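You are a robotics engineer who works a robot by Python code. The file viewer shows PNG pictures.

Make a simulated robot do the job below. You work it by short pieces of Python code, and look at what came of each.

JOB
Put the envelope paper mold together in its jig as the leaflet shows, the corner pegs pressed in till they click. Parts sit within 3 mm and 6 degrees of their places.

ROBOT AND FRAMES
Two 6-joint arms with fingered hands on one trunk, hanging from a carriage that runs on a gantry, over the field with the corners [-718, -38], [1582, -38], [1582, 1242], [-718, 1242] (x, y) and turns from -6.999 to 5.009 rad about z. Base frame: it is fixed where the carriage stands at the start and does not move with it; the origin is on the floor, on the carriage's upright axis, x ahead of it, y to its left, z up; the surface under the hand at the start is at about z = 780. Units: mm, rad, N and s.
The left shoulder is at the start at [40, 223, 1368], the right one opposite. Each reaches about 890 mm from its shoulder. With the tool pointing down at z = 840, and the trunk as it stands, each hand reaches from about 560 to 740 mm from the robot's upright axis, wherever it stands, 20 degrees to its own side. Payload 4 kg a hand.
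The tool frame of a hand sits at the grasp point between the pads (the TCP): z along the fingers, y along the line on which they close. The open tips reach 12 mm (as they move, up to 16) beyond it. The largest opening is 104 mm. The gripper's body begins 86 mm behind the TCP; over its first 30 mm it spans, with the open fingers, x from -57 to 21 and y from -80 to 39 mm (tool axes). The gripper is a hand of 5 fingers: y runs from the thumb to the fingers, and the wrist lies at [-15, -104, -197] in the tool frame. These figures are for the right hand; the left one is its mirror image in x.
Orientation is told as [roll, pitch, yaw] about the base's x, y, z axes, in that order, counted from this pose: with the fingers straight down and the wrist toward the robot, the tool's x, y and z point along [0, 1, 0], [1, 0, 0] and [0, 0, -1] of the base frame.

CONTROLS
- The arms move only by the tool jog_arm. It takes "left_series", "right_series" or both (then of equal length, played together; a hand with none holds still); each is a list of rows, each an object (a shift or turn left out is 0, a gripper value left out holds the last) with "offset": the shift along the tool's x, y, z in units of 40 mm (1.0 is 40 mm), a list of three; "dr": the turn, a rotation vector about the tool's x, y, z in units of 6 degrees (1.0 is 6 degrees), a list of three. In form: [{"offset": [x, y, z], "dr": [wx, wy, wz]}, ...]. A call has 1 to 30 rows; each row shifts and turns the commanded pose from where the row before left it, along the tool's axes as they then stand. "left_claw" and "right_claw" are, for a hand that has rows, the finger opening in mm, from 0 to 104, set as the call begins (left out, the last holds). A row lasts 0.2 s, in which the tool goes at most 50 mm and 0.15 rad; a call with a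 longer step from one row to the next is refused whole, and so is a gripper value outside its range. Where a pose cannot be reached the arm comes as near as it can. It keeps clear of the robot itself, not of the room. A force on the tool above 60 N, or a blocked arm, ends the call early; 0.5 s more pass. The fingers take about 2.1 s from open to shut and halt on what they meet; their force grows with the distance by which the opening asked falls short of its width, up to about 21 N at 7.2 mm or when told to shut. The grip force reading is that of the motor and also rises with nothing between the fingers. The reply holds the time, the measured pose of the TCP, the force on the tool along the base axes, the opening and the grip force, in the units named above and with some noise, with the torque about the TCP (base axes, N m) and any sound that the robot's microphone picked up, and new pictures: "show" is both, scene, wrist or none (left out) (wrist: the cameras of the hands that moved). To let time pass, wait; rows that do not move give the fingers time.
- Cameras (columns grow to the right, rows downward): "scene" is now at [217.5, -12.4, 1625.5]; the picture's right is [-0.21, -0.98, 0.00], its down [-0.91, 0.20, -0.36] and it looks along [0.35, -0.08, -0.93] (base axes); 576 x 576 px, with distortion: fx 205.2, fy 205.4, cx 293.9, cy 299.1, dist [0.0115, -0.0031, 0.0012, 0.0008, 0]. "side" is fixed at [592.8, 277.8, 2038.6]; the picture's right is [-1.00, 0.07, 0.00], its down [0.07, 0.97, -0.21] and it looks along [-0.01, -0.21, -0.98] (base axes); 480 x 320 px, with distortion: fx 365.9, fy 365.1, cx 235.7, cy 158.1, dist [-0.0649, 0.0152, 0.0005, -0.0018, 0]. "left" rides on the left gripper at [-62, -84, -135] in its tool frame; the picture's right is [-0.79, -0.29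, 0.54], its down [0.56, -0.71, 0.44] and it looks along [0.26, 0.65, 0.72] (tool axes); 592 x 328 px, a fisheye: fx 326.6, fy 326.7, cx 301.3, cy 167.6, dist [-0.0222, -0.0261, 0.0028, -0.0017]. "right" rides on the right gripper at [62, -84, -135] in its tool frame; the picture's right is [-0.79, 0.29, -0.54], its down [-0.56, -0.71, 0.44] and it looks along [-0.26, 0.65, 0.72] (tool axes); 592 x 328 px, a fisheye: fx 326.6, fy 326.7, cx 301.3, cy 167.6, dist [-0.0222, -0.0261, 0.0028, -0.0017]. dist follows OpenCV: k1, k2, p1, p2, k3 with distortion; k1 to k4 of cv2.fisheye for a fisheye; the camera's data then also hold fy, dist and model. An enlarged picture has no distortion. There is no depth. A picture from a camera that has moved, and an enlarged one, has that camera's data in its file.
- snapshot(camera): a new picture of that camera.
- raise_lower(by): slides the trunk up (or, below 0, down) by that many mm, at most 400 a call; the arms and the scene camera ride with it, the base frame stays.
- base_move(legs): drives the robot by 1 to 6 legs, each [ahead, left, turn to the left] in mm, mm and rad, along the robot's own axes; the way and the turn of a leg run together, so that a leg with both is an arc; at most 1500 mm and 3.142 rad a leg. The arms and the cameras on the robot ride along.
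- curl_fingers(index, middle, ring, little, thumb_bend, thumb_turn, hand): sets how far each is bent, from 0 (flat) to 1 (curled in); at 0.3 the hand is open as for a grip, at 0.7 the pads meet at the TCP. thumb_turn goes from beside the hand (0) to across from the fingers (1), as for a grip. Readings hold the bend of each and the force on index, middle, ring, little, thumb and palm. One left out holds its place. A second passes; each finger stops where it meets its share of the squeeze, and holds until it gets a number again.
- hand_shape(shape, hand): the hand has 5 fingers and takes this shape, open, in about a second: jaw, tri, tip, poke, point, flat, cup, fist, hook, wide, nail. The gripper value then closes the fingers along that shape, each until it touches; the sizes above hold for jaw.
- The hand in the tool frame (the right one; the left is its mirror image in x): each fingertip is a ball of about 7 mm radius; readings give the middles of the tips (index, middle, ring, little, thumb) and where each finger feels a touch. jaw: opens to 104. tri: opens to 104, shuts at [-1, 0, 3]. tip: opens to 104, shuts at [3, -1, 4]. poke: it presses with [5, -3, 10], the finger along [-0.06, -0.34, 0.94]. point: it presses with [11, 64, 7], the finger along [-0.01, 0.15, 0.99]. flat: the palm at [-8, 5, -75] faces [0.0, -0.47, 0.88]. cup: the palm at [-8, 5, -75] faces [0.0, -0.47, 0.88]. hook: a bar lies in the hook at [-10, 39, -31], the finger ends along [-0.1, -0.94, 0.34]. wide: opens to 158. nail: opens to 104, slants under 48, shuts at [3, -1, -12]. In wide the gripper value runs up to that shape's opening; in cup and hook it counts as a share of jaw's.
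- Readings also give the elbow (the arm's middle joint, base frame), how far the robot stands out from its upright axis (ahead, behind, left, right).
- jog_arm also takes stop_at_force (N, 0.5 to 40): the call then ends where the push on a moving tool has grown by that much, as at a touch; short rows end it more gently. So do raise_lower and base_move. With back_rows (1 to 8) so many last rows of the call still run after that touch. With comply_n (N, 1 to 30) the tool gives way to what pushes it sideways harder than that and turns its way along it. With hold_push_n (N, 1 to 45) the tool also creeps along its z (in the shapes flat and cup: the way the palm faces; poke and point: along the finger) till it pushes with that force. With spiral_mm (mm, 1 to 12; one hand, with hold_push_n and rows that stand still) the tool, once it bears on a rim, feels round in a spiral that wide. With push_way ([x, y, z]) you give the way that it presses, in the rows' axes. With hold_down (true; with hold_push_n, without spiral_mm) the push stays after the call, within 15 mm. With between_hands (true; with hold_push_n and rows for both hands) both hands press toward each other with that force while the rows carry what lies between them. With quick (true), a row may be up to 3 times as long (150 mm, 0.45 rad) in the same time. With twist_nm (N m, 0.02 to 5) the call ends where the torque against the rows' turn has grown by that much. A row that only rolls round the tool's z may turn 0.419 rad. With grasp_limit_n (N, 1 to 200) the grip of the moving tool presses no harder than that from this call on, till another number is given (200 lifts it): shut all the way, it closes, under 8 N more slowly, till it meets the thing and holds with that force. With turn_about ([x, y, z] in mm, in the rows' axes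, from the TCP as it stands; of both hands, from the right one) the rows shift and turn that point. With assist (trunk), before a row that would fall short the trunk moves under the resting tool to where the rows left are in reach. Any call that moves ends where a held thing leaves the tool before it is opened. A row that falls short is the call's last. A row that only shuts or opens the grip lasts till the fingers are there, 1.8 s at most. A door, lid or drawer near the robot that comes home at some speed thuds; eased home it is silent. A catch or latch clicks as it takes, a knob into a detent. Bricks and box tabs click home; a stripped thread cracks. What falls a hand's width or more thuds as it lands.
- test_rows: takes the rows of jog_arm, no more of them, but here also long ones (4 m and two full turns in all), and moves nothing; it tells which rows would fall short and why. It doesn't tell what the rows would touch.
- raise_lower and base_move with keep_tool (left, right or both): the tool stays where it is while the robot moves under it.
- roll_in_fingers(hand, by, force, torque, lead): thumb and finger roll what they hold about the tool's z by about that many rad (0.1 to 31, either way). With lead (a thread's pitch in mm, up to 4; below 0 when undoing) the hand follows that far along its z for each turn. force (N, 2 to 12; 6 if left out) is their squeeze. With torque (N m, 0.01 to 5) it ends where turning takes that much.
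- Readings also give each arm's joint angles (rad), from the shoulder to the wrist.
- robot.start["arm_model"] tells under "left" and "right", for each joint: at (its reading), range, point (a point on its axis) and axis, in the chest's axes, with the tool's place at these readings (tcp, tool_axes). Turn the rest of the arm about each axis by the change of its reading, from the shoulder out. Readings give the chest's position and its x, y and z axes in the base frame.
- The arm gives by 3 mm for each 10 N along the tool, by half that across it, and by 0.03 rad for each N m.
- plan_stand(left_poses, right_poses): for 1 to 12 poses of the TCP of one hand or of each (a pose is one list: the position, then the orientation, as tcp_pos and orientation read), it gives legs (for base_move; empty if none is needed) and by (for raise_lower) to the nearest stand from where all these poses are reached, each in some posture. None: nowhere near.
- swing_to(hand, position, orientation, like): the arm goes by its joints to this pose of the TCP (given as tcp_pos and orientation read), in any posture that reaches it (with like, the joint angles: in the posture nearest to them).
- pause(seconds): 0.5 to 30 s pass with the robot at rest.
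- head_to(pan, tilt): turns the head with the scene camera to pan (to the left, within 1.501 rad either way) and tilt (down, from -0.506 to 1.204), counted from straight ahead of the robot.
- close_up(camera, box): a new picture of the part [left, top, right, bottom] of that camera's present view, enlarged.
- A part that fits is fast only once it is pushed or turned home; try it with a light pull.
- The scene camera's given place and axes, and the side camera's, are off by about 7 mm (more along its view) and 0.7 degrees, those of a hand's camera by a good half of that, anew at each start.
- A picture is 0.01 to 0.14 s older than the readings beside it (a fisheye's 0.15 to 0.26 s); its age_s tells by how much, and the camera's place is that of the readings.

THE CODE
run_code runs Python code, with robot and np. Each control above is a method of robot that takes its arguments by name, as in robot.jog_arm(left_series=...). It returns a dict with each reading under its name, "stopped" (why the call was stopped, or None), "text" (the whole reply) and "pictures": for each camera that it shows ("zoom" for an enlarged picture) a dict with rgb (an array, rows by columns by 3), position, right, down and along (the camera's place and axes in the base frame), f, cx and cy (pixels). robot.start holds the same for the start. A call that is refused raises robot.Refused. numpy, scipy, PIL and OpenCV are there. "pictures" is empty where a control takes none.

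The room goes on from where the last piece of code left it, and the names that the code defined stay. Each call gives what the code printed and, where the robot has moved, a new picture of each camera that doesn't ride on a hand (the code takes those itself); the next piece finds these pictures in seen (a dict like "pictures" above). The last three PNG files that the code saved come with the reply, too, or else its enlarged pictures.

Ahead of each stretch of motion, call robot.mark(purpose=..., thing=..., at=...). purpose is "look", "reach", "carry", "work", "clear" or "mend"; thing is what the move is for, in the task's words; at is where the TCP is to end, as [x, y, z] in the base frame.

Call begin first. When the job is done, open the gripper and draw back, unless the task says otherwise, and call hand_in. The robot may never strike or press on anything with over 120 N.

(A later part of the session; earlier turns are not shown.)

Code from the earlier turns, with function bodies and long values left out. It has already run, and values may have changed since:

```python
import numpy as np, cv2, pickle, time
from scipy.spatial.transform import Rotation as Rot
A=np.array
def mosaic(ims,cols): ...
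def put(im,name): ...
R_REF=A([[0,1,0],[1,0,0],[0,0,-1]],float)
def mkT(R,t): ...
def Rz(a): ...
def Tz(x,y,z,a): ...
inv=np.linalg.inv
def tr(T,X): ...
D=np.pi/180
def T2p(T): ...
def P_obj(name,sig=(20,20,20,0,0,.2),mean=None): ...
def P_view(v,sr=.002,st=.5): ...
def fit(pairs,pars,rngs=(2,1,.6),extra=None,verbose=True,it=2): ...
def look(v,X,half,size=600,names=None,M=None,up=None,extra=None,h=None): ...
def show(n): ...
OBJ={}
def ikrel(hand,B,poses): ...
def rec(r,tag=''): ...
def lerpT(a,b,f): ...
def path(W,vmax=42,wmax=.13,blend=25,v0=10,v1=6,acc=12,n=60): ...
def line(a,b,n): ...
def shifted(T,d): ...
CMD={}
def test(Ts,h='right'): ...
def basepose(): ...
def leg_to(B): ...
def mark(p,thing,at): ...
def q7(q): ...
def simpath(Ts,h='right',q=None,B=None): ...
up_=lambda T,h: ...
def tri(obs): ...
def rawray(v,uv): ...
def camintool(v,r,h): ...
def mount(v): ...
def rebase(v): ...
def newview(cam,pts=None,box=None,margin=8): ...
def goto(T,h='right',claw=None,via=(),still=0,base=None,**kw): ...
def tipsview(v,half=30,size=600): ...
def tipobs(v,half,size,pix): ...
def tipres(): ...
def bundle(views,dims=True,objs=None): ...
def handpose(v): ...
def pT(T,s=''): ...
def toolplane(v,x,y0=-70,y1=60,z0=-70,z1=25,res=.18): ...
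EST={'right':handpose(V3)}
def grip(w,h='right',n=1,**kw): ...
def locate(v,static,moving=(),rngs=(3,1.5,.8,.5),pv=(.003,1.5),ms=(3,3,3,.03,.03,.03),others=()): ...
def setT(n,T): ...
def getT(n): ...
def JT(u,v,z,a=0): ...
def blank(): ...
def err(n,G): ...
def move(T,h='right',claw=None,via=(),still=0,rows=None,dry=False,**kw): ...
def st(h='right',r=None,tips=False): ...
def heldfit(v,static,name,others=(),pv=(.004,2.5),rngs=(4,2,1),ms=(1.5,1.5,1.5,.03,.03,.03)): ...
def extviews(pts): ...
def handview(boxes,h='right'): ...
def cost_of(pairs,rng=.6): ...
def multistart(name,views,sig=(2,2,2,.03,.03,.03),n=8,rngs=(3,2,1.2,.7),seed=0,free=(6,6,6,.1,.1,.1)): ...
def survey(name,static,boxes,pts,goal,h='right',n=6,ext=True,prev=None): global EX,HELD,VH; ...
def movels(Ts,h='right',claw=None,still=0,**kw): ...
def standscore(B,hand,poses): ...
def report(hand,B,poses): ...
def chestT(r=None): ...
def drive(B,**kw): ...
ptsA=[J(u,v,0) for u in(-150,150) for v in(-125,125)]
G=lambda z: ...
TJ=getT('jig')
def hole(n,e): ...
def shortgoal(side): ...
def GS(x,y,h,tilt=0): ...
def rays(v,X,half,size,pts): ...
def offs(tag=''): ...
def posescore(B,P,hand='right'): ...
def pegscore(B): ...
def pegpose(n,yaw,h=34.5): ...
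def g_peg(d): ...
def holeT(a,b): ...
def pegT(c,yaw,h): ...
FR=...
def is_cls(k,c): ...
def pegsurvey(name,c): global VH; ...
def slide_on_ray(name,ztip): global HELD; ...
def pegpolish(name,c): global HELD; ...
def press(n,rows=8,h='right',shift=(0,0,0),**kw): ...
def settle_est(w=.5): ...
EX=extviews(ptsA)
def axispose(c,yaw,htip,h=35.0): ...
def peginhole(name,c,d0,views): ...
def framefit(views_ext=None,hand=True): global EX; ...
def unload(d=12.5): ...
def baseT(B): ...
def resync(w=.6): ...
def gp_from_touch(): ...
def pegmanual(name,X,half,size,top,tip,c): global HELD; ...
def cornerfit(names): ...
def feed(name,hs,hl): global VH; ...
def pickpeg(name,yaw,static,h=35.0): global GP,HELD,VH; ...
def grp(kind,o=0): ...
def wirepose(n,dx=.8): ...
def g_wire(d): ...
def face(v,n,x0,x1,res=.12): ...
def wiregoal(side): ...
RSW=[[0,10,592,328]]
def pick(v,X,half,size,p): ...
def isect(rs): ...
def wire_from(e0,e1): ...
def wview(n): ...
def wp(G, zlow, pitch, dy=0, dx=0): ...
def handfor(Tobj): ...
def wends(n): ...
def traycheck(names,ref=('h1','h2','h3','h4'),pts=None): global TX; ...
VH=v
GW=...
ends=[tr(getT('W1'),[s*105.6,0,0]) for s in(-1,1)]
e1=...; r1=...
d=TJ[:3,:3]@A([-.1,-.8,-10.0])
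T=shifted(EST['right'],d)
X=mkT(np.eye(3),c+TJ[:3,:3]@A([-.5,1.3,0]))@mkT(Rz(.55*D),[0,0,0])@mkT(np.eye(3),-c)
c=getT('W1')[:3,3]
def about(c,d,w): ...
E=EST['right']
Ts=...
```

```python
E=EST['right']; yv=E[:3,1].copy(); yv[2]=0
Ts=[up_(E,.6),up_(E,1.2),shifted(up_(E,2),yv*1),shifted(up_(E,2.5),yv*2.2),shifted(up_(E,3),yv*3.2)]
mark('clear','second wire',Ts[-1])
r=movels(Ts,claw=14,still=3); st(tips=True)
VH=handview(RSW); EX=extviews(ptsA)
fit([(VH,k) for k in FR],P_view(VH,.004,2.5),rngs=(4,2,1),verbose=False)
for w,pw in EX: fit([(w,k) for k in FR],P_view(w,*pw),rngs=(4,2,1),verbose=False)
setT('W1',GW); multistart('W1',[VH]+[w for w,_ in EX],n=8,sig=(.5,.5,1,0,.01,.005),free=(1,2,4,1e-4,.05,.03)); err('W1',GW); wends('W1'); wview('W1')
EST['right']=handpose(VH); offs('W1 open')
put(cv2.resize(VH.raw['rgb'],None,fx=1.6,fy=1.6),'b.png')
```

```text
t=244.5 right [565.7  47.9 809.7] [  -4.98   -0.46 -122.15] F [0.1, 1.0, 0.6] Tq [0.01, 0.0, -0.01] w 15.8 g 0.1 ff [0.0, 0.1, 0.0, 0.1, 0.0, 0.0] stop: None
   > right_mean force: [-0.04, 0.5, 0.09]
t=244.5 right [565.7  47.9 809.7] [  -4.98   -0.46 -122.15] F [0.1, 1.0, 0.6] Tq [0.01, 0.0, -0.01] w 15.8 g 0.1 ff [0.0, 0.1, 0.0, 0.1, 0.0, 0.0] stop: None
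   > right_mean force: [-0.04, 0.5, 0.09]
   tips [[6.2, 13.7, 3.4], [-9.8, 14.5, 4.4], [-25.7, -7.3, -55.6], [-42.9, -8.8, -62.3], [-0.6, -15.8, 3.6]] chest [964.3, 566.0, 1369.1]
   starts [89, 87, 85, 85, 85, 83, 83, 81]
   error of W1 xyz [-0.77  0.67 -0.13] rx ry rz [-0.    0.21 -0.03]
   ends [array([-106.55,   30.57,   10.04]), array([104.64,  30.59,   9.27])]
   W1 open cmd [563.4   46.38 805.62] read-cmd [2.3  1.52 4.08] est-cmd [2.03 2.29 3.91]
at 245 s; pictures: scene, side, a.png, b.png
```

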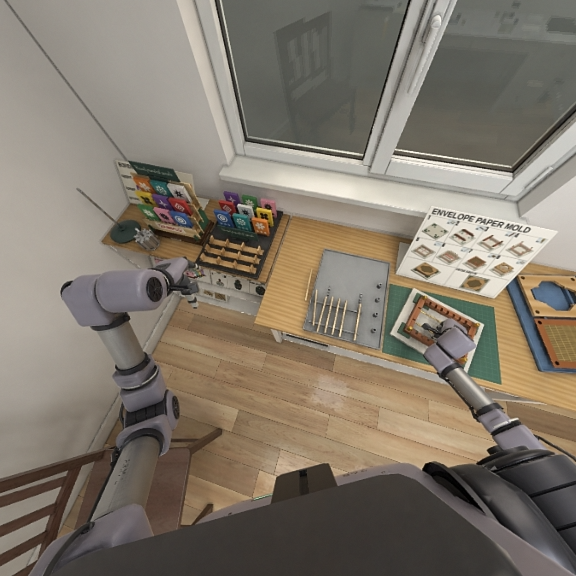

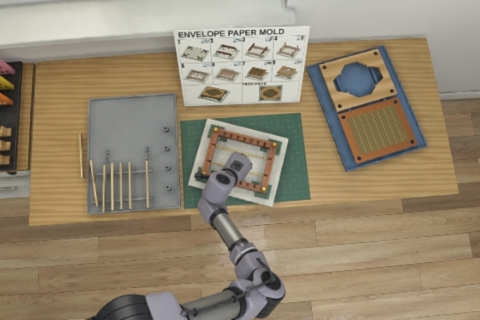

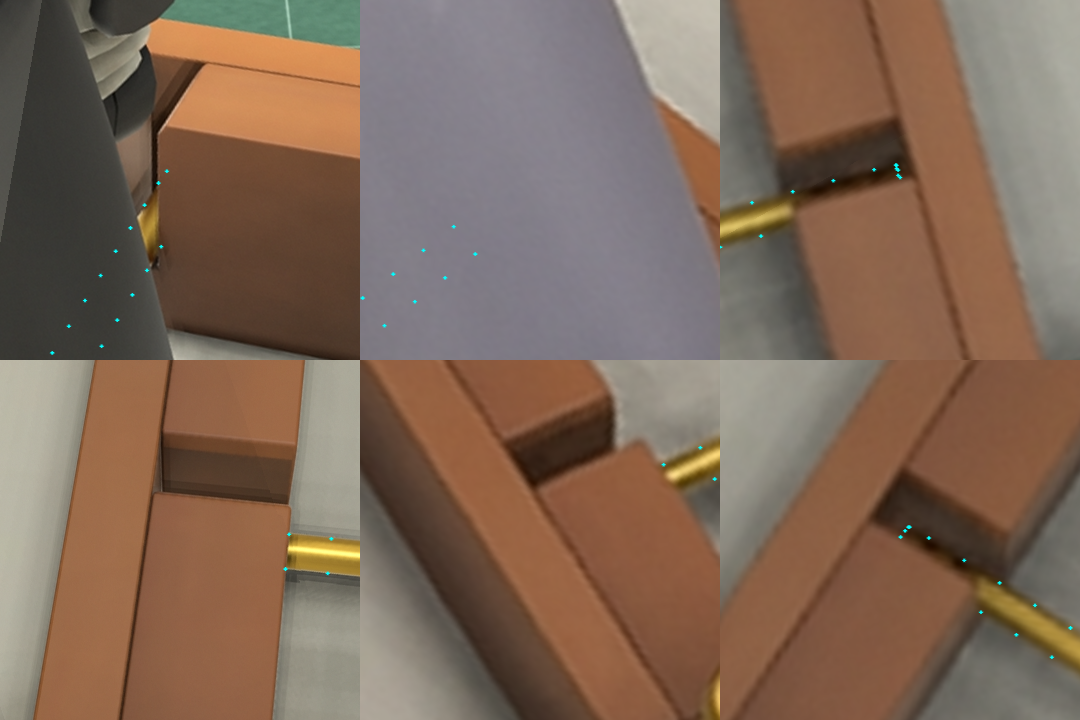

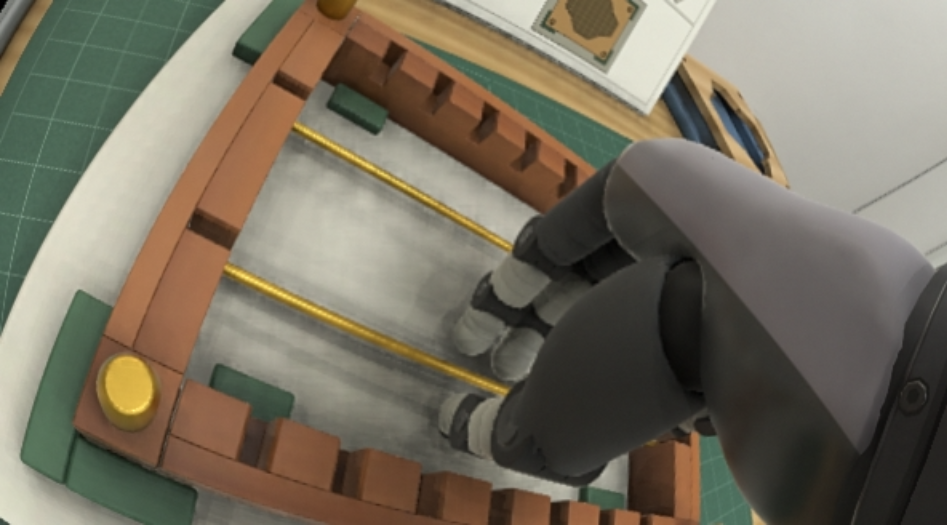

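```python
GP=A([-2,-.6,3.1]); TILT=-3*D
def Rx(a): return Rot.from_rotvec([a,0,0]).as_matrix()
def ribgrasp(T,depth=3.,dy=0,yaw=0):
    Rh=T[:3,:3]@Rz(yaw*D)@R_REF@Rx(TILT); return mkT(Rh,tr(T,[dy,0,11-depth])-Rh@GP)
def ribgoal(k):
    a=tr(getT('L1'),[24*k,0,14.3]); b=tr(getT('L2'),[-24*k,0,14.3]); d=a-b
    return Tz(*((a+b)/2),np.arctan2(d[1],d[0])-np.pi/2)
for k in(-3,0,3): print(T2p(inv(TJ)@ribgoal(k)).round(3))
Gp=ribgrasp(getT('R7'),2.); pT(Gp); print(tr(Gp,[[0,-10,2.3],[6,9,3.9]]))
E=EST['right']
via=[up_(E,52),shifted(lerpT(E,Gp,.97),[0,0,75])]
print(move(up_(Gp,20),via=via,blend=[22,35],wmax=.145,dry=True))
for k in(-3,0,3):
    Gt=ribgrasp(ribgoal(k)); Ts=path([Gp,up_(Gp,80),up_(Gt,50),Gt]); 
    q=simpath(path([E]+via+[Gp]))[-1]; simpath(Ts,q=q)
blank()
```

```text
[-72.241  -0.588  13.454   0.      0.      0.005]
[-0.241 -0.536 13.488  0.     0.     0.005]
[71.758 -0.483 13.522  0.     0.     0.005]
 [1108.08  -41.71  791.1 ] [-0.   -3.    3.58]
[[1098.229  -42.322  788.279]
 [1116.875  -35.144  787.676]]
sim ok True min margin 0.39 min sv 0.151 max step 0.22 end [ 0.7  -0.01  0.69  0.69 -1.16 -1.36] sv end 0.15
21 rows: every row is in reach
True
sim ok True min margin 0.39 min sv 0.097 max step 0.20 end [ 0.74 -0.01  0.55  0.71 -1.09 -1.42] sv end 0.10
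sim ok True min margin 0.39 min sv 0.097 max step 0.20 end [-0.13  1.05  0.73  2.06 -1.22 -1.89] sv end 0.11
sim ok True min margin 0.39 min sv 0.097 max step 0.20 end [ 0.74 -0.01  0.55  0.71 -1.09 -1.42] sv end 0.10
sim ok True min margin 0.39 min sv 0.097 max step 0.19 end [-0.22  1.05  1.05  2.01 -1.04 -1.65] sv end 0.18
sim ok True min margin 0.39 min sv 0.097 max step 0.20 end [ 0.74 -0.01  0.55  0.71 -1.09 -1.42] sv end 0.10
sim ok True min margin 0.39 min sv 0.097 max step 0.19 end [-0.17  0.97  1.22  1.8  -0.98 -1.43] sv end 0.22
at 245 s; pictures: scene, side, z.png
```

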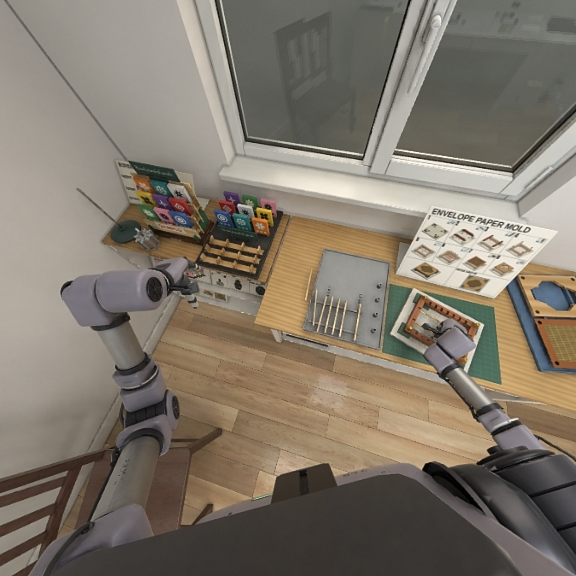

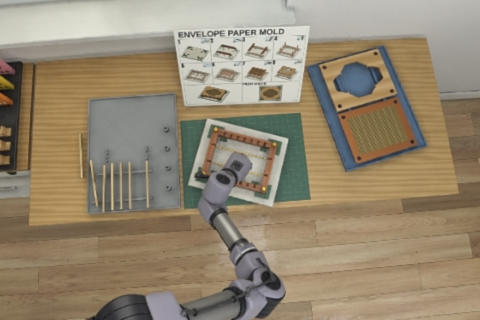

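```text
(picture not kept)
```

```python
P=grp('R',0); B=basepose()
for dz in(0,-20,-40,-60):
    Q,ok,sv,mg=ikrel('right',B+[0,0,0,dz],P); print(dz,posescore(B+[0,0,0,dz],P).round(2),sv.round(2))
blank()
```

```text
0 [2.59 1.35 1.23 0.55 1.44 0.81 1.19 2.34 1.34 1.19 1.46 1.3  0.89 1.03] [0.41 0.46 0.43 0.09 0.23 0.13 0.19 0.37 0.45 0.47 0.23 0.21 0.14 0.16]
-20 [2.5  1.34 1.21 1.07 1.43 0.91 1.17 2.2  1.34 1.18 1.46 1.1  0.77 0.82] [0.4  0.46 0.45 0.17 0.23 0.15 0.19 0.35 0.43 0.47 0.27 0.18 0.12 0.13]
-40 [2.38 1.34 1.19 1.39 1.33 0.9  1.07 2.05 1.35 1.17 1.46 0.82 0.55 0.53] [0.38 0.45 0.47 0.22 0.21 0.14 0.17 0.33 0.41 0.46 0.3  0.13 0.09 0.08]
-60 [ 2.24  1.34  1.18  1.47  1.16  0.8   0.88  1.9   1.35  1.17  1.45  0.48 -1.   -1.  ] [0.36 0.44 0.47 0.26 0.18 0.13 0.14 0.3  0.39 0.44 0.33 0.08 0.03 0.  ]
at 245 s; pictures: z.png
```

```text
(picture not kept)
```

```python
mark('reach','first rib',Gp)
resync(.5); EST['right'][:3,3]=CMD['right'][:3,3]
E=EST['right']; via=[up_(E,52),shifted(lerpT(E,Gp,.97),[0,0,75])]
r=move(up_(Gp,19),via=via,blend=[22,35],wmax=.145,still=3,v0=6)
VH=handview([[0,10,592,328]]); 
TS=['R2','R3','R4','R5','R6','R7']
M=locate(VH,TS,rngs=(4,2,1,.6),pv=(.004,2.5)); EST['right']=handpose(VH); offs('R7 hover'); st(tips=True)
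put(cv2.resize(VH.raw['rgb'],None,fx=1.6,fy=1.6),'b.png'); put(look(VH,[1100,0,790],70,700,TS),'a.png')
```

```text
t=249.4 right [1108.2  -43.8  804.7] [ 0.23 -2.29  3.38] F [0.6, -0.9, 0.1] Tq [0.03, 0.02, -0.03] w 15.8 g 0.1 ff [0.0, 0.1, 0.1, 0.0, 0.0, 0.0] stop: None
   > right_mean force: [0.35, -0.25, 0.01]
fit n=197 med=0.57 sigma, 0.037 mm, inl 0.98
   matches [('right', 'R3', 24), ('right', 'R4', 43), ('right', 'R5', 6), ('right', 'R6', 72), ('right', 'R7', 52)] d [-0.    -0.001 -0.     0.421 -0.486 -0.091]
   hand vis [1108.52  -43.73  805.14] [ 0.26 -2.26  3.39]
   hand read [1108.2  -43.8  804.7] [ 0.23 -2.29  3.38]
   R7 hover cmd [1108.08  -41.71  810.1 ] read-cmd [ 0.12 -2.09 -5.4 ] est-cmd [ 0.44 -2.03 -4.96]
t=249.4 right [1108.2  -43.8  804.7] [ 0.23 -2.29  3.38] F [0.6, -0.9, 0.1] Tq [0.03, 0.02, -0.03] w 15.8 g 0.1 ff [0.0, 0.1, 0.1, 0.0, 0.0, 0.0] stop: None
   > right_mean force: [0.35, -0.25, 0.01]
   tips [[6.2, 13.7, 3.4], [-9.8, 14.5, 4.4], [-25.7, -7.3, -55.6], [-42.9, -8.8, -62.3], [-0.6, -15.8, 3.6]] chest [964.3, 566.0, 1369.1]
at 249 s; pictures: scene, side, b.png, a.png
```

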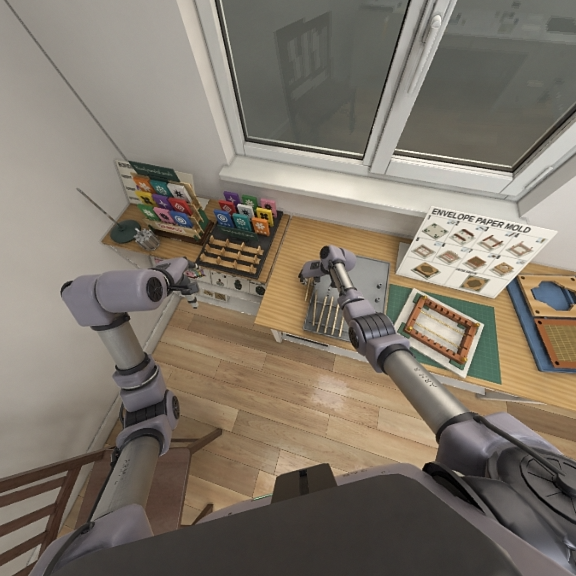

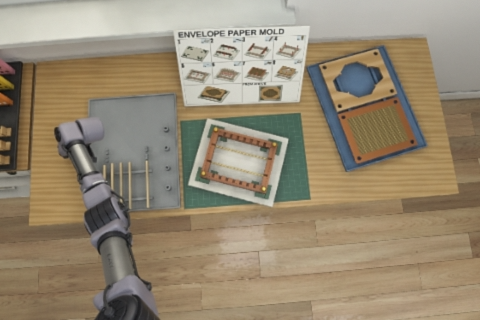

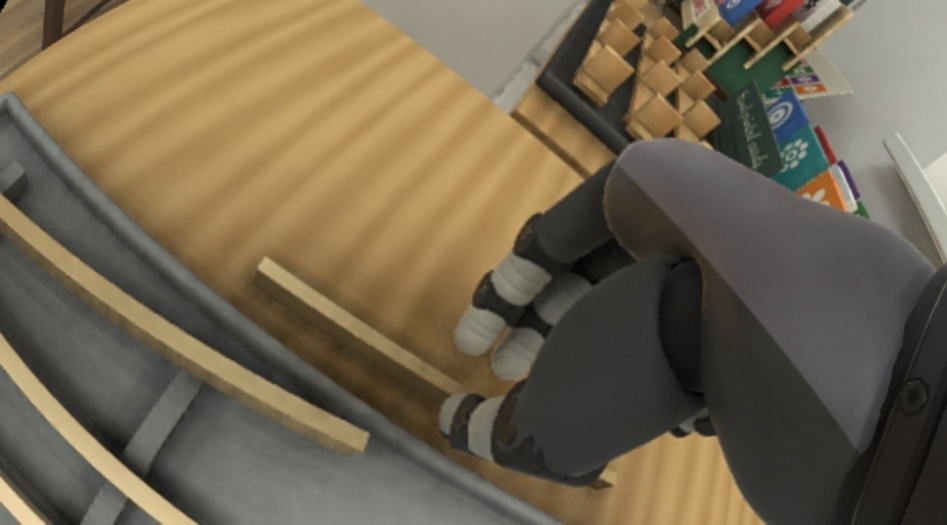

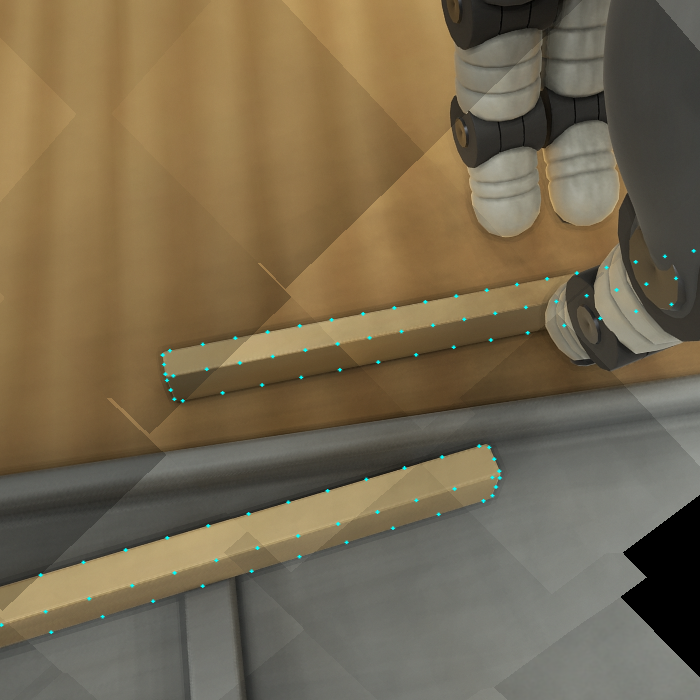

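```python
CMD['right'][:3,3]-=A([2.17,1.9,4.0]); offs('R7 hover true')
Gp=ribgrasp(getT('R7'),2.)
r=move(Gp,via=[up_(Gp,8)],blend=3,vmax=5,v0=3,v1=1.5,acc=3,still=3,stop_at_force=2.5)
if r['stopped']: rec(robot.pause(seconds=.5)); st()
v=handview([[0,10,592,328]]); v.d[:]=VH.d; VH=v
M=locate(VH,TS,rngs=(3,2,1,.6),pv=(.004,2.5)); EST['right']=handpose(VH); offs('R7 down')
print('rib top centre in tool',tr(inv(EST['right']),tr(getT('R7'),[0,0,11])))
put(look(VH,[1107,-35,785],40,600,TS),'a.png')
```

```text
R7 hover true cmd [1105.91  -43.61  806.1 ] read-cmd [ 2.29 -0.19 -1.4 ] est-cmd [ 2.61 -0.13 -0.96]
t=251.1 right [1108.5  -43.7  794.9] [ 0.   -3.5   3.72] F [2.2, 0.6, 0.4] Tq [0.04, 0.03, 0.01] w 13.9 g 0.1 ff [0.0, 0.0, 0.0, 0.1, 1.8, 0.1] stop: stopped in row 6 (right hand): the force on the tool changed by as much as was asked; the commanded pose now lies on the row's line, as far along as the tool got
   > right_touch: [-, -, -, -, [0.5, -24.9, -2.7]]
   > stopped in row 6 (right hand): the force on the tool changed by as much as was asked; the commanded pose now lies on the row's line, as far along as the tool got
t=251.6 right [1108.9  -43.6  794.9] [ 0.   -3.5   3.72] F [3.7, 0.0, -0.2] Tq [0.0, 0.03, -0.02] w 16.3 g 0.1 ff [0.0, 0.0, 0.0, 0.0, 2.6, 0.0] stop: None
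   > right_mean force: [2.36, -0.56, 0.18]
   > right_touch: [-, -, -, -, [-0.1, -24.7, -2.9]]
fit n=192 med=0.66 sigma, 0.042 mm, inl 0.98
   matches [('right', 'R3', 18), ('right', 'R4', 40), ('right', 'R5', 5), ('right', 'R6', 71), ('right', 'R7', 58)] d [-0.002 -0.003 -0.004 -0.892  0.702 -0.046]
   hand vis [1107.81  -43.16  793.77] [-0.04 -3.27  3.9 ]
   hand read [1108.9  -43.6  794.9] [ 0.   -3.5   3.72]
   R7 down cmd [1108.5  -43.7  794.9] read-cmd [0.4 0.1 0. ] est-cmd [-0.69  0.54 -1.13]
rib top centre in tool [-0.567 -0.297  3.792]
at 252 s; pictures: scene, side, a.png
```

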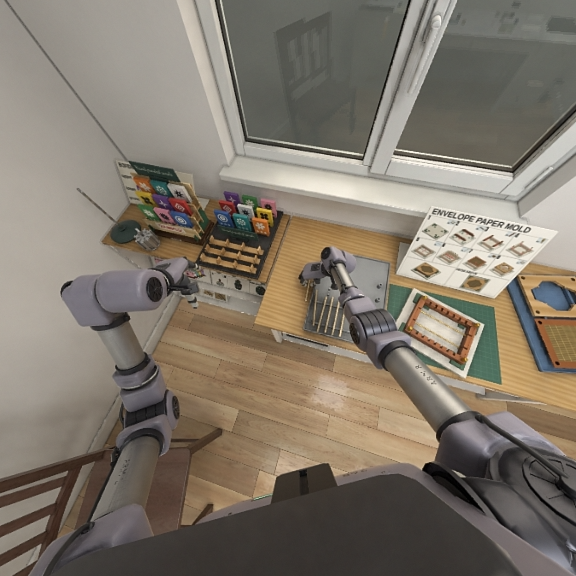

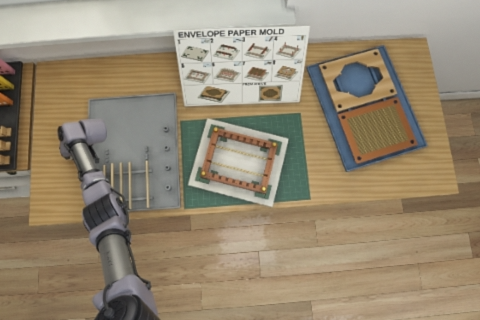

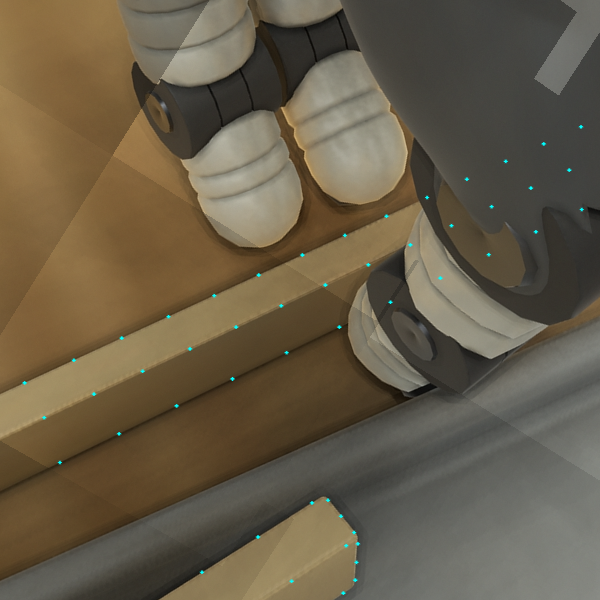

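```python
E=EST['right']
r=movels([shifted(E,[.5,0,-.3]),shifted(E,[.6,.5,-1.4]),shifted(E,[.4,.8,-2.6])],claw=10.5,still=2); st(tips=True)
v=handview([[0,10,592,328]]); v.d[:]=VH.d; VH=v
M=locate(VH,TS,rngs=(3,2,1,.6),pv=(.004,2.5)); EST['right']=handpose(VH); offs('R7 down')
print('rib top centre in tool',tr(inv(EST['right']),tr(getT('R7'),[0,0,11])))
put(look(VH,[1107,-35,785],40,600,TS),'a.png')
```

```text
t=253.3 right [1107.7  -41.3  792.7] [ 0.   -3.5   3.72] F [0.2, 0.4, 2.9] Tq [-0.02, 0.0, 0.0] w 7.3 g 1.0 ff [0.3, 0.2, 0.0, 0.1, 3.2, 0.0] stop: None
   > right_mean force: [0.41, 0.07, 1.9]
   > right_touch: [-, [-8.5, 4.2, 2.7], -, -, [3.4, -9.8, 9.5]]
t=253.3 right [1107.7  -41.3  792.7] [ 0.   -3.5   3.72] F [0.2, 0.4, 2.9] Tq [-0.02, 0.0, 0.0] w 7.3 g 1.0 ff [0.3, 0.2, 0.0, 0.1, 3.2, 0.0] stop: None
   > right_mean force: [0.41, 0.07, 1.9]
   > right_touch: [-, [-8.5, 4.2, 2.7], -, -, [3.4, -9.8, 9.5]]
   tips [[6.2, 11.7, 4.4], [-11.0, 10.2, 4.3], [-25.9, -7.4, -60.3], [-41.9, -9.3, -64.9], [1.0, -8.7, 2.4]] chest [964.4, 565.9, 1369.2]
fit n=154 med=0.71 sigma, 0.042 mm, inl 0.95
   matches [('right', 'R3', 16), ('right', 'R4', 40), ('right', 'R5', 5), ('right', 'R6', 72), ('right', 'R7', 21)] d [-0.001 -0.001 -0.004 -0.195  1.21   0.768]
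   hand vis [1107.33  -42.08  791.45] [-0.12 -3.39  3.88]
   hand read [1107.7  -41.3  792.7] [ 0.   -3.5   3.72]
   R7 down cmd [1108.9  -42.9  792.3] read-cmd [-1.2  1.6  0.4] est-cmd [-1.57  0.82 -0.85]
rib top centre in tool [-1.67   0.235  1.502]
at 253 s; pictures: scene, side, a.png
```

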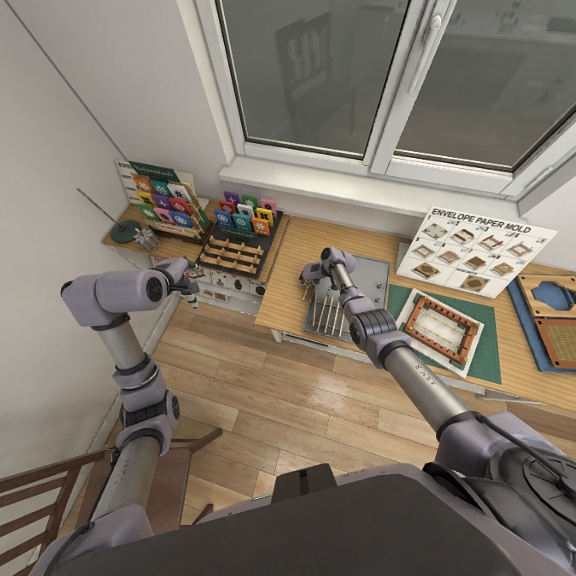

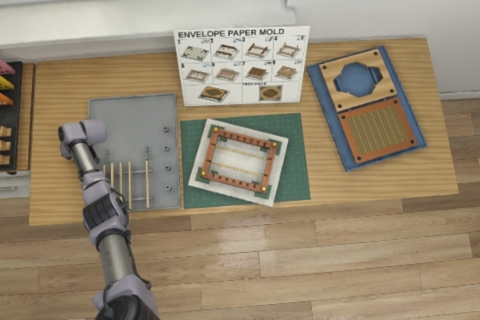

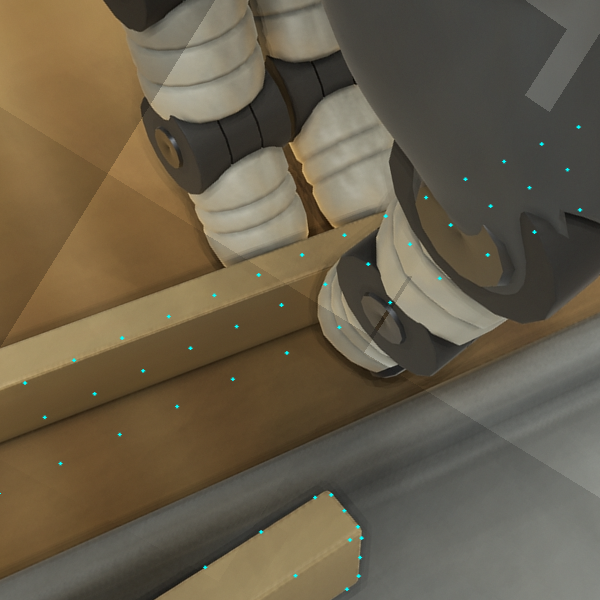

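```python
grip(0,n=3,grasp_limit_n=8)
v=handview([[0,10,592,328]]); v.d[:]=VH.d; VH=v
TS=['R3','R4','R5','R6']
M=locate(VH,TS,rngs=(3,2,1,.6),pv=(.003,1.5)); EST['right']=handpose(VH)
multistart('R7',[VH],n=20,sig=(2,.5,.2,0,.03,.03),free=(6,2,1,.01,.15,.1)); show('R7')
def ribheld(n):
    H=inv(EST['right'])@getT(n); w=Rot.from_matrix(R_REF@H[:3,:3]).as_rotvec()/D
    print('   rib top centre in tool',tr(H,[0,0,11]).round(2),'pitch(+v end up), roll, yaw vs hand',w.round(2)); return H
HELD=ribheld('R7')
put(look(VH,[1107,-10,785],60,700,TS+['R7']),'a.png');put(cv2.resize(VH.raw['rgb'],None,fx=1.6,fy=1.6),'b.png')
```

```text
t=254.3 right [1105.9  -41.4  791.5] [ 0.   -3.27  3.67] F [0.0, 0.1, 1.9] Tq [-0.01, 0.02, 0.03] w 7.7 g 7.8 ff [2.5, 2.5, 0.0, 0.0, 7.1, 0.0] stop: None
   > right_mean force: [-0.38, 0.53, 2.3]
   > right_touch: [[6.5, 6.1, 2.8], [-9.4, 2.9, 3.2], -, -, [0.7, -3.7, 5.0]]
   tips [[5.5, 10.9, 2.1], [-9.8, 9.0, 1.8], [-26.7, -5.0, -64.3], [-41.5, -7.7, -68.1], [0.2, -6.8, 1.9]] chest [964.2, 565.9, 1369.1]
fit n=135 med=0.57 sigma, 0.035 mm, inl 0.98
   matches [('right', 'R3', 18), ('right', 'R4', 40), ('right', 'R5', 5), ('right', 'R6', 72)] d [ 0.002 -0.001 -0.003  0.699  0.322  0.699]
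   hand vis [1106.6   -42.07  791.32] [-0.06 -3.26  3.88]
   hand read [1105.9  -41.4  791.5] [ 0.   -3.27  3.67]
   starts [13, 13, 13, 11, 11, 10, 9, 9, 8, 8, 8, 8, 8, 7, 7, 6, 6, 6, 5, 4]
R7    [1105.27  -44.1   778.48] [ 0.19 -0.52  0.57]
   rib top centre in tool [-1.96 -1.67  1.75] pitch(+v end up), roll, yaw vs hand [ 0.14  2.74 -3.31]
at 254 s; pictures: scene, side, a.png, b.png
```

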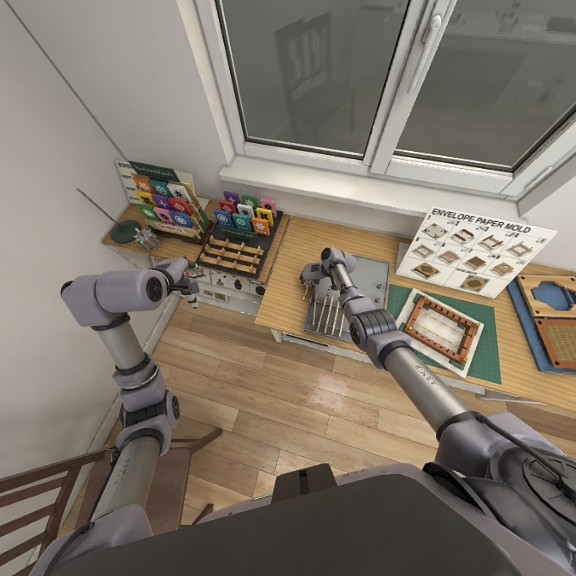

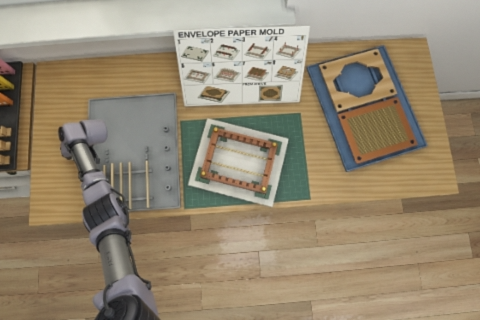

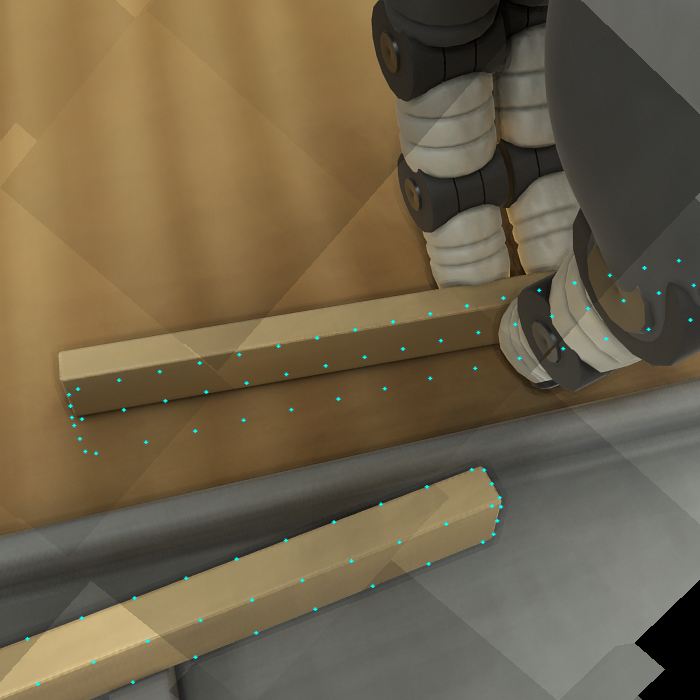

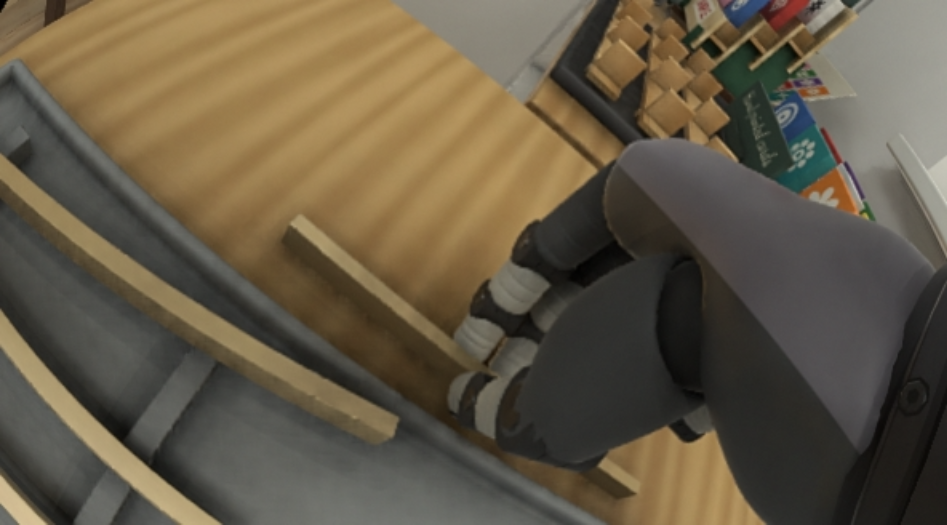

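```python
def hitz(ray,z): c,d=ray; return c+d*(z-c[2])/d[2]
X0=[1107,-10,785]
pa=hitz(pick(VH,X0,60,700,(59,352)),790); pb=hitz(pick(VH,X0,60,700,(60,380)),790); pc=hitz(pick(VH,X0,60,700,(500,312)),790); pd=hitz(pick(VH,X0,60,700,(76,418)),779)
print(pa,pb,pc,pd)
d=(pb-pc)/np.linalg.norm(pb-pc); yaw=np.arctan2(d[1],d[0])-np.pi/2; c=(pa+pb)/2-d*80.9
OBJ['R7'][1][:]=[c[0],c[1],779,0,0,yaw]; show('R7')
multistart('R7',[VH],n=8,sig=(.5,.5,.2,0,.03,.005),free=(3,2,1,.01,.15,.1)); show('R7')
HELD=ribheld('R7')
put(mosaic([look(VH,[1107,-10,785],60,600,TS+['R7']),look(VH,tr(getT('R7'),[0,-70,6]),30,600,['R7'])],2),'a.png')
```

```text
[1115.17    37.487  790.   ] [1109.497   37.808  790.   ] [1104.821  -35.764  790.   ] [1109.076   37.715  779.   ]
R7    [1107.2   -43.09  779.  ] [ 0.    0.   -3.64]
   starts [50, 50, 50, 50, 50, 50, 50, 15]
R7    [1108.44  -43.21  779.68] [ 0.48 -1.63 -2.24]
   rib top centre in tool [-1.31  1.4   0.73] pitch(+v end up), roll, yaw vs hand [ 0.28  1.61 -6.13]
at 254 s; pictures: a.png
```

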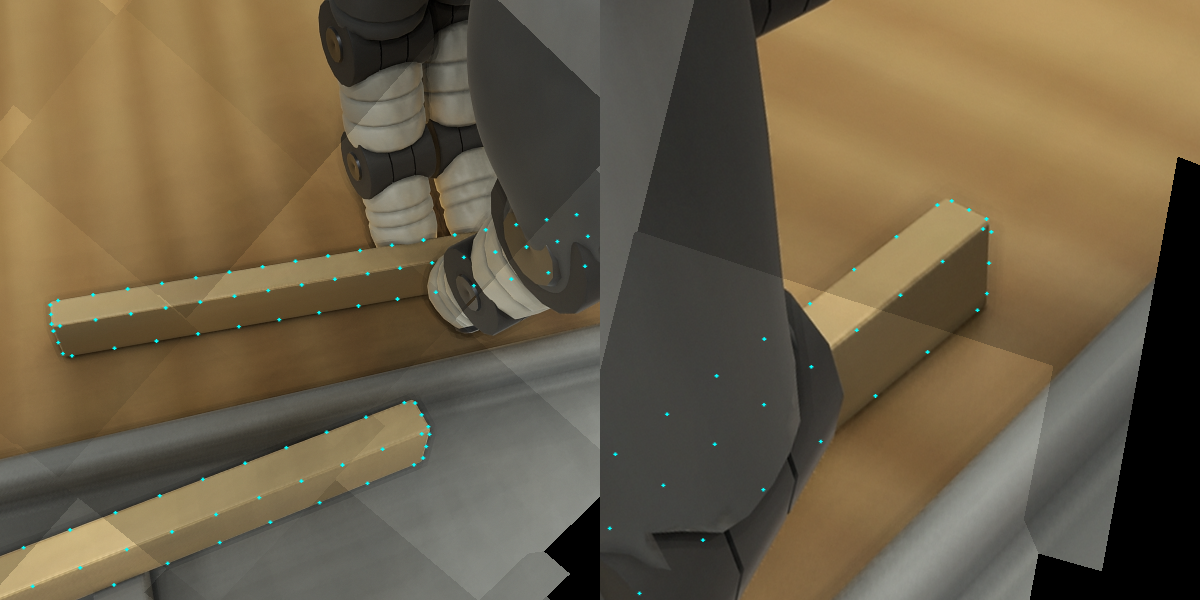

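```python
GR=ribgoal(-3)
mark('carry','first rib',GR@inv(HELD))
r=move(up_(EST['right'],16),vmax=7,v0=3,v1=4,acc=4,still=2); st(tips=True)
v=handview([[0,10,592,328]]); v.d[:]=VH.d; VH=v
M=locate(VH,TS,rngs=(3,2,1,.6),pv=(.003,1.5)); EST['right']=handpose(VH)
def ribfit(n,views,N=24,sig=(1,.7,.7,.02,.04,.03)):
    multistart(n,views,n=N,sig=sig,free=(4,3,3,.1,.15,.1)); show(n)
setT('R7',EST['right']@HELD); ribfit('R7',[VH]); HELD=ribheld('R7')
put(mosaic([look(VH,tr(getT('R7'),[0,35,6]),60,600,['R7']),look(VH,tr(getT('R7'),[0,-70,6]),30,600,['R7'])],2),'a.png')
```

```text
t=255.6 right [1106.8  -39.1  806.6] [ 0.06 -3.38  3.9 ] F [-0.7, 0.5, 0.4] Tq [-0.02, -0.03, 0.0] w 7.6 g 7.9 ff [2.5, 2.6, 0.0, 0.1, 5.2, 0.1] stop: None
   > right_mean force: [-0.18, -0.01, 0.21]
   > right_touch: [[6.2, 5.0, 2.7], [-9.0, 4.3, 2.8], -, -, [-1.2, -1.2, 2.4]]
t=255.6 right [1106.8  -39.1  806.6] [ 0.06 -3.38  3.9 ] F [-0.7, 0.5, 0.4] Tq [-0.02, -0.03, 0.0] w 7.6 g 7.9 ff [2.5, 2.6, 0.0, 0.1, 5.2, 0.1] stop: None
   > right_mean force: [-0.18, -0.01, 0.21]
   > right_touch: [[6.2, 5.0, 2.7], [-9.0, 4.3, 2.8], -, -, [-1.2, -1.2, 2.4]]
   tips [[5.5, 10.9, 2.1], [-9.8, 9.0, 1.8], [-26.9, -4.7, -65.8], [-43.3, -6.8, -71.5], [0.2, -6.8, 1.9]] chest [964.3, 566.0, 1369.1]
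fit n=154 med=0.52 sigma, 0.032 mm, inl 0.97
   matches [('right', 'R3', 26), ('right', 'R4', 45), ('right', 'R5', 7), ('right', 'R6', 76)] d [-0.002  0.002 -0.001  0.838  0.092  0.9  ]
   hand vis [1107.49  -40.39  806.48] [-0.08 -3.33  3.86]
   hand read [1106.8  -39.1  806.6] [ 0.06 -3.38  3.9 ]
   starts [50, 50, 50, 49, 49, 49, 49, 49, 49, 49, 49, 49, 49, 49, 49, 49, 49, 49, 49, 21, 18, 18, 12, 11]
R7    [1108.81  -41.8   795.55] [ 2.23 -1.66 -1.39]
   rib top centre in tool [-1.9   0.86 -0.  ] pitch(+v end up), roll, yaw vs hand [ 2.08  1.57 -5.31]
at 256 s; pictures: scene, side, a.png
```

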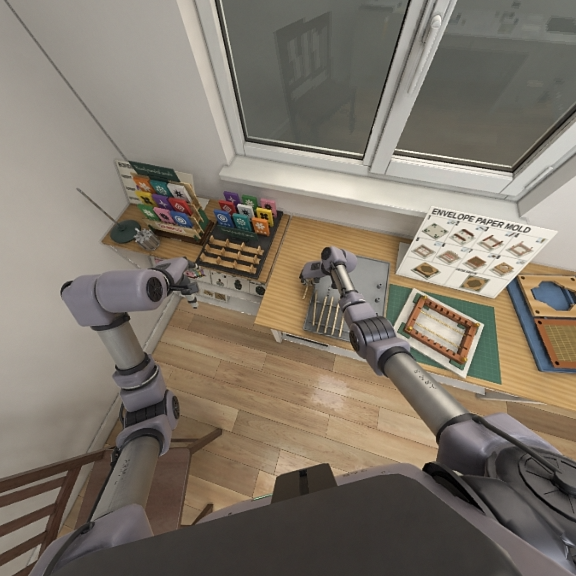

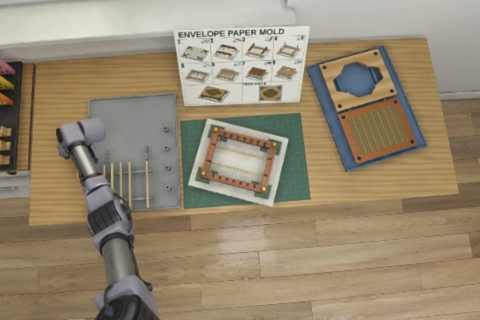

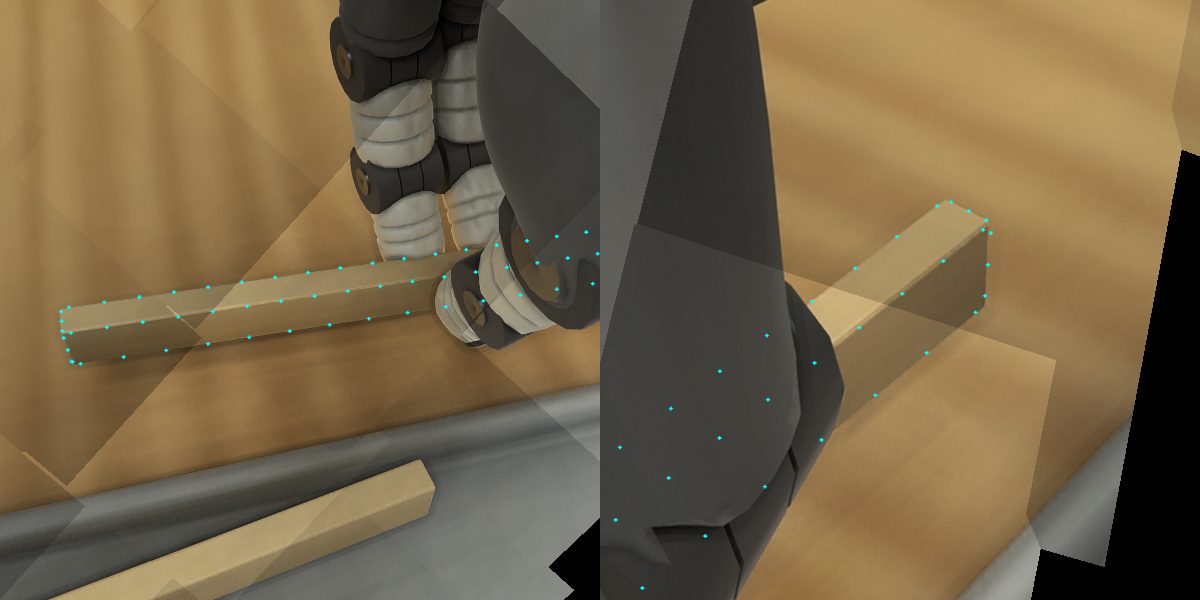

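```python
def ribends(n): print('   bottom ends',[tr(inv(TJ),tr(getT(n),[0,s*80.9,0])).round(2) for s in(-1,1)])
def rview(n,half=22):
    ends=[tr(getT(n),[0,s*78,5]) for s in(-1,1)]
    put(mosaic([look(v,ends[i],half,360,[n]) for i in(0,1) for v in(VH,EX[0][0],EX[1][0])],3),'a.png')
def ribsurvey(n,G,tag='',N=16):
    global VH,EX,HELD
    prev=VH.d.copy() if tag!='hover' else None
    VH=handview(RSW); EX=extviews(ptsA)
    if prev is not None: VH.d[:]=prev
    fit([(VH,k) for k in FR],P_view(VH,.004,2.5),rngs=(4,2,1),verbose=False)
    for w,pw in EX: fit([(w,k) for k in FR],P_view(w,*pw),rngs=(4,2,1),verbose=False)
    setT(n,handpose(VH)@HELD); multistart(n,[VH]+[w for w,_ in EX],n=N,sig=(.8,.8,.8,.025,.04,.025),free=(4,4,4,.1,.15,.1))
    pairs=[(v,k) for v in[VH]+[w for w,_ in EX] for k in FR+[n]]
    M=fit(pairs,P_view(VH,.003,1.5)+sum([P_view(w,*pw) for w,pw in EX],[])+P_obj(n,(3,3,3,.03,.05,.03)),rngs=(1,.6,.4))
    print('   matches',[(m['v'].cam,len(m['idx'])) for m in M if m['name']==n])
    e=err(n,G); EST['right']=handpose(VH); pT(EST['right'],'   hand vis'); HELD=ribheld(n); ribends(n); offs(n+' '+tag); rview(n); return e
Gt=GR@inv(HELD); pT(Gt); E=EST['right']
a=E.copy(); a[2,3]=872; b=Gt.copy(); b[2,3]=868
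assert move(up_(Gt,17),via=[a,b],blend=[30,18],dry=True)
r=move(up_(Gt,17),via=[a,b],blend=[30,18],still=3,v0=6,vmax=38,acc=9)
e=ribsurvey('R7',GR,'hover')
```

```text
[482.59  45.73 819.4 ] [ -2.15  -1.47 -13.34]
sim ok True min margin 0.39 min sv 0.134 max step 0.19 end [-0.24  1.12  0.87  2.12 -1.18 -1.9 ] sv end 0.13
21 rows: every row is in reach
t=261.2 right [482.1  43.3 838.2] [ -2.18  -1.38 -13.24] F [0.3, -0.3, -0.1] Tq [0.0, 0.0, -0.03] w 7.1 g 8.1 ff [2.7, 2.9, 0.0, 0.1, 5.7, 0.0] stop: None
   > right_mean force: [0.03, 0.02, -0.16]
   > right_touch: [[7.9, 6.0, 2.0], [-9.1, 2.7, 3.0], -, -, [-0.8, -1.0, 2.0]]
   starts [87, 77, 77, 77, 75, 75, 68, 58, 56, 48, 45, 40, 35, 34, 31, 29]
fit n=1710 med=0.50 sigma, 0.085 mm, inl 0.96
   matches [('right', 58), ('scene', 63), ('side', 43)]
   error of R7 xyz [ 0.71 -2.54 16.65] rx ry rz [-1.27  2.   -2.42]
   hand vis [481.35  42.98 837.71] [ -2.12  -1.41 -13.29]
   rib top centre in tool [-1.27  2.28  1.69] pitch(+v end up), roll, yaw vs hand [ 0.89  3.64 -7.74]
   bottom ends [array([-74.52, -83.95,  31.89]), array([-68.51,  77.7 ,  28.32])]
   R7 hover cmd [483.99  43.22 838.21] read-cmd [-1.89  0.08 -0.01] est-cmd [-2.65 -0.24 -0.5 ]
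at 261 s; pictures: scene, side, a.png
```

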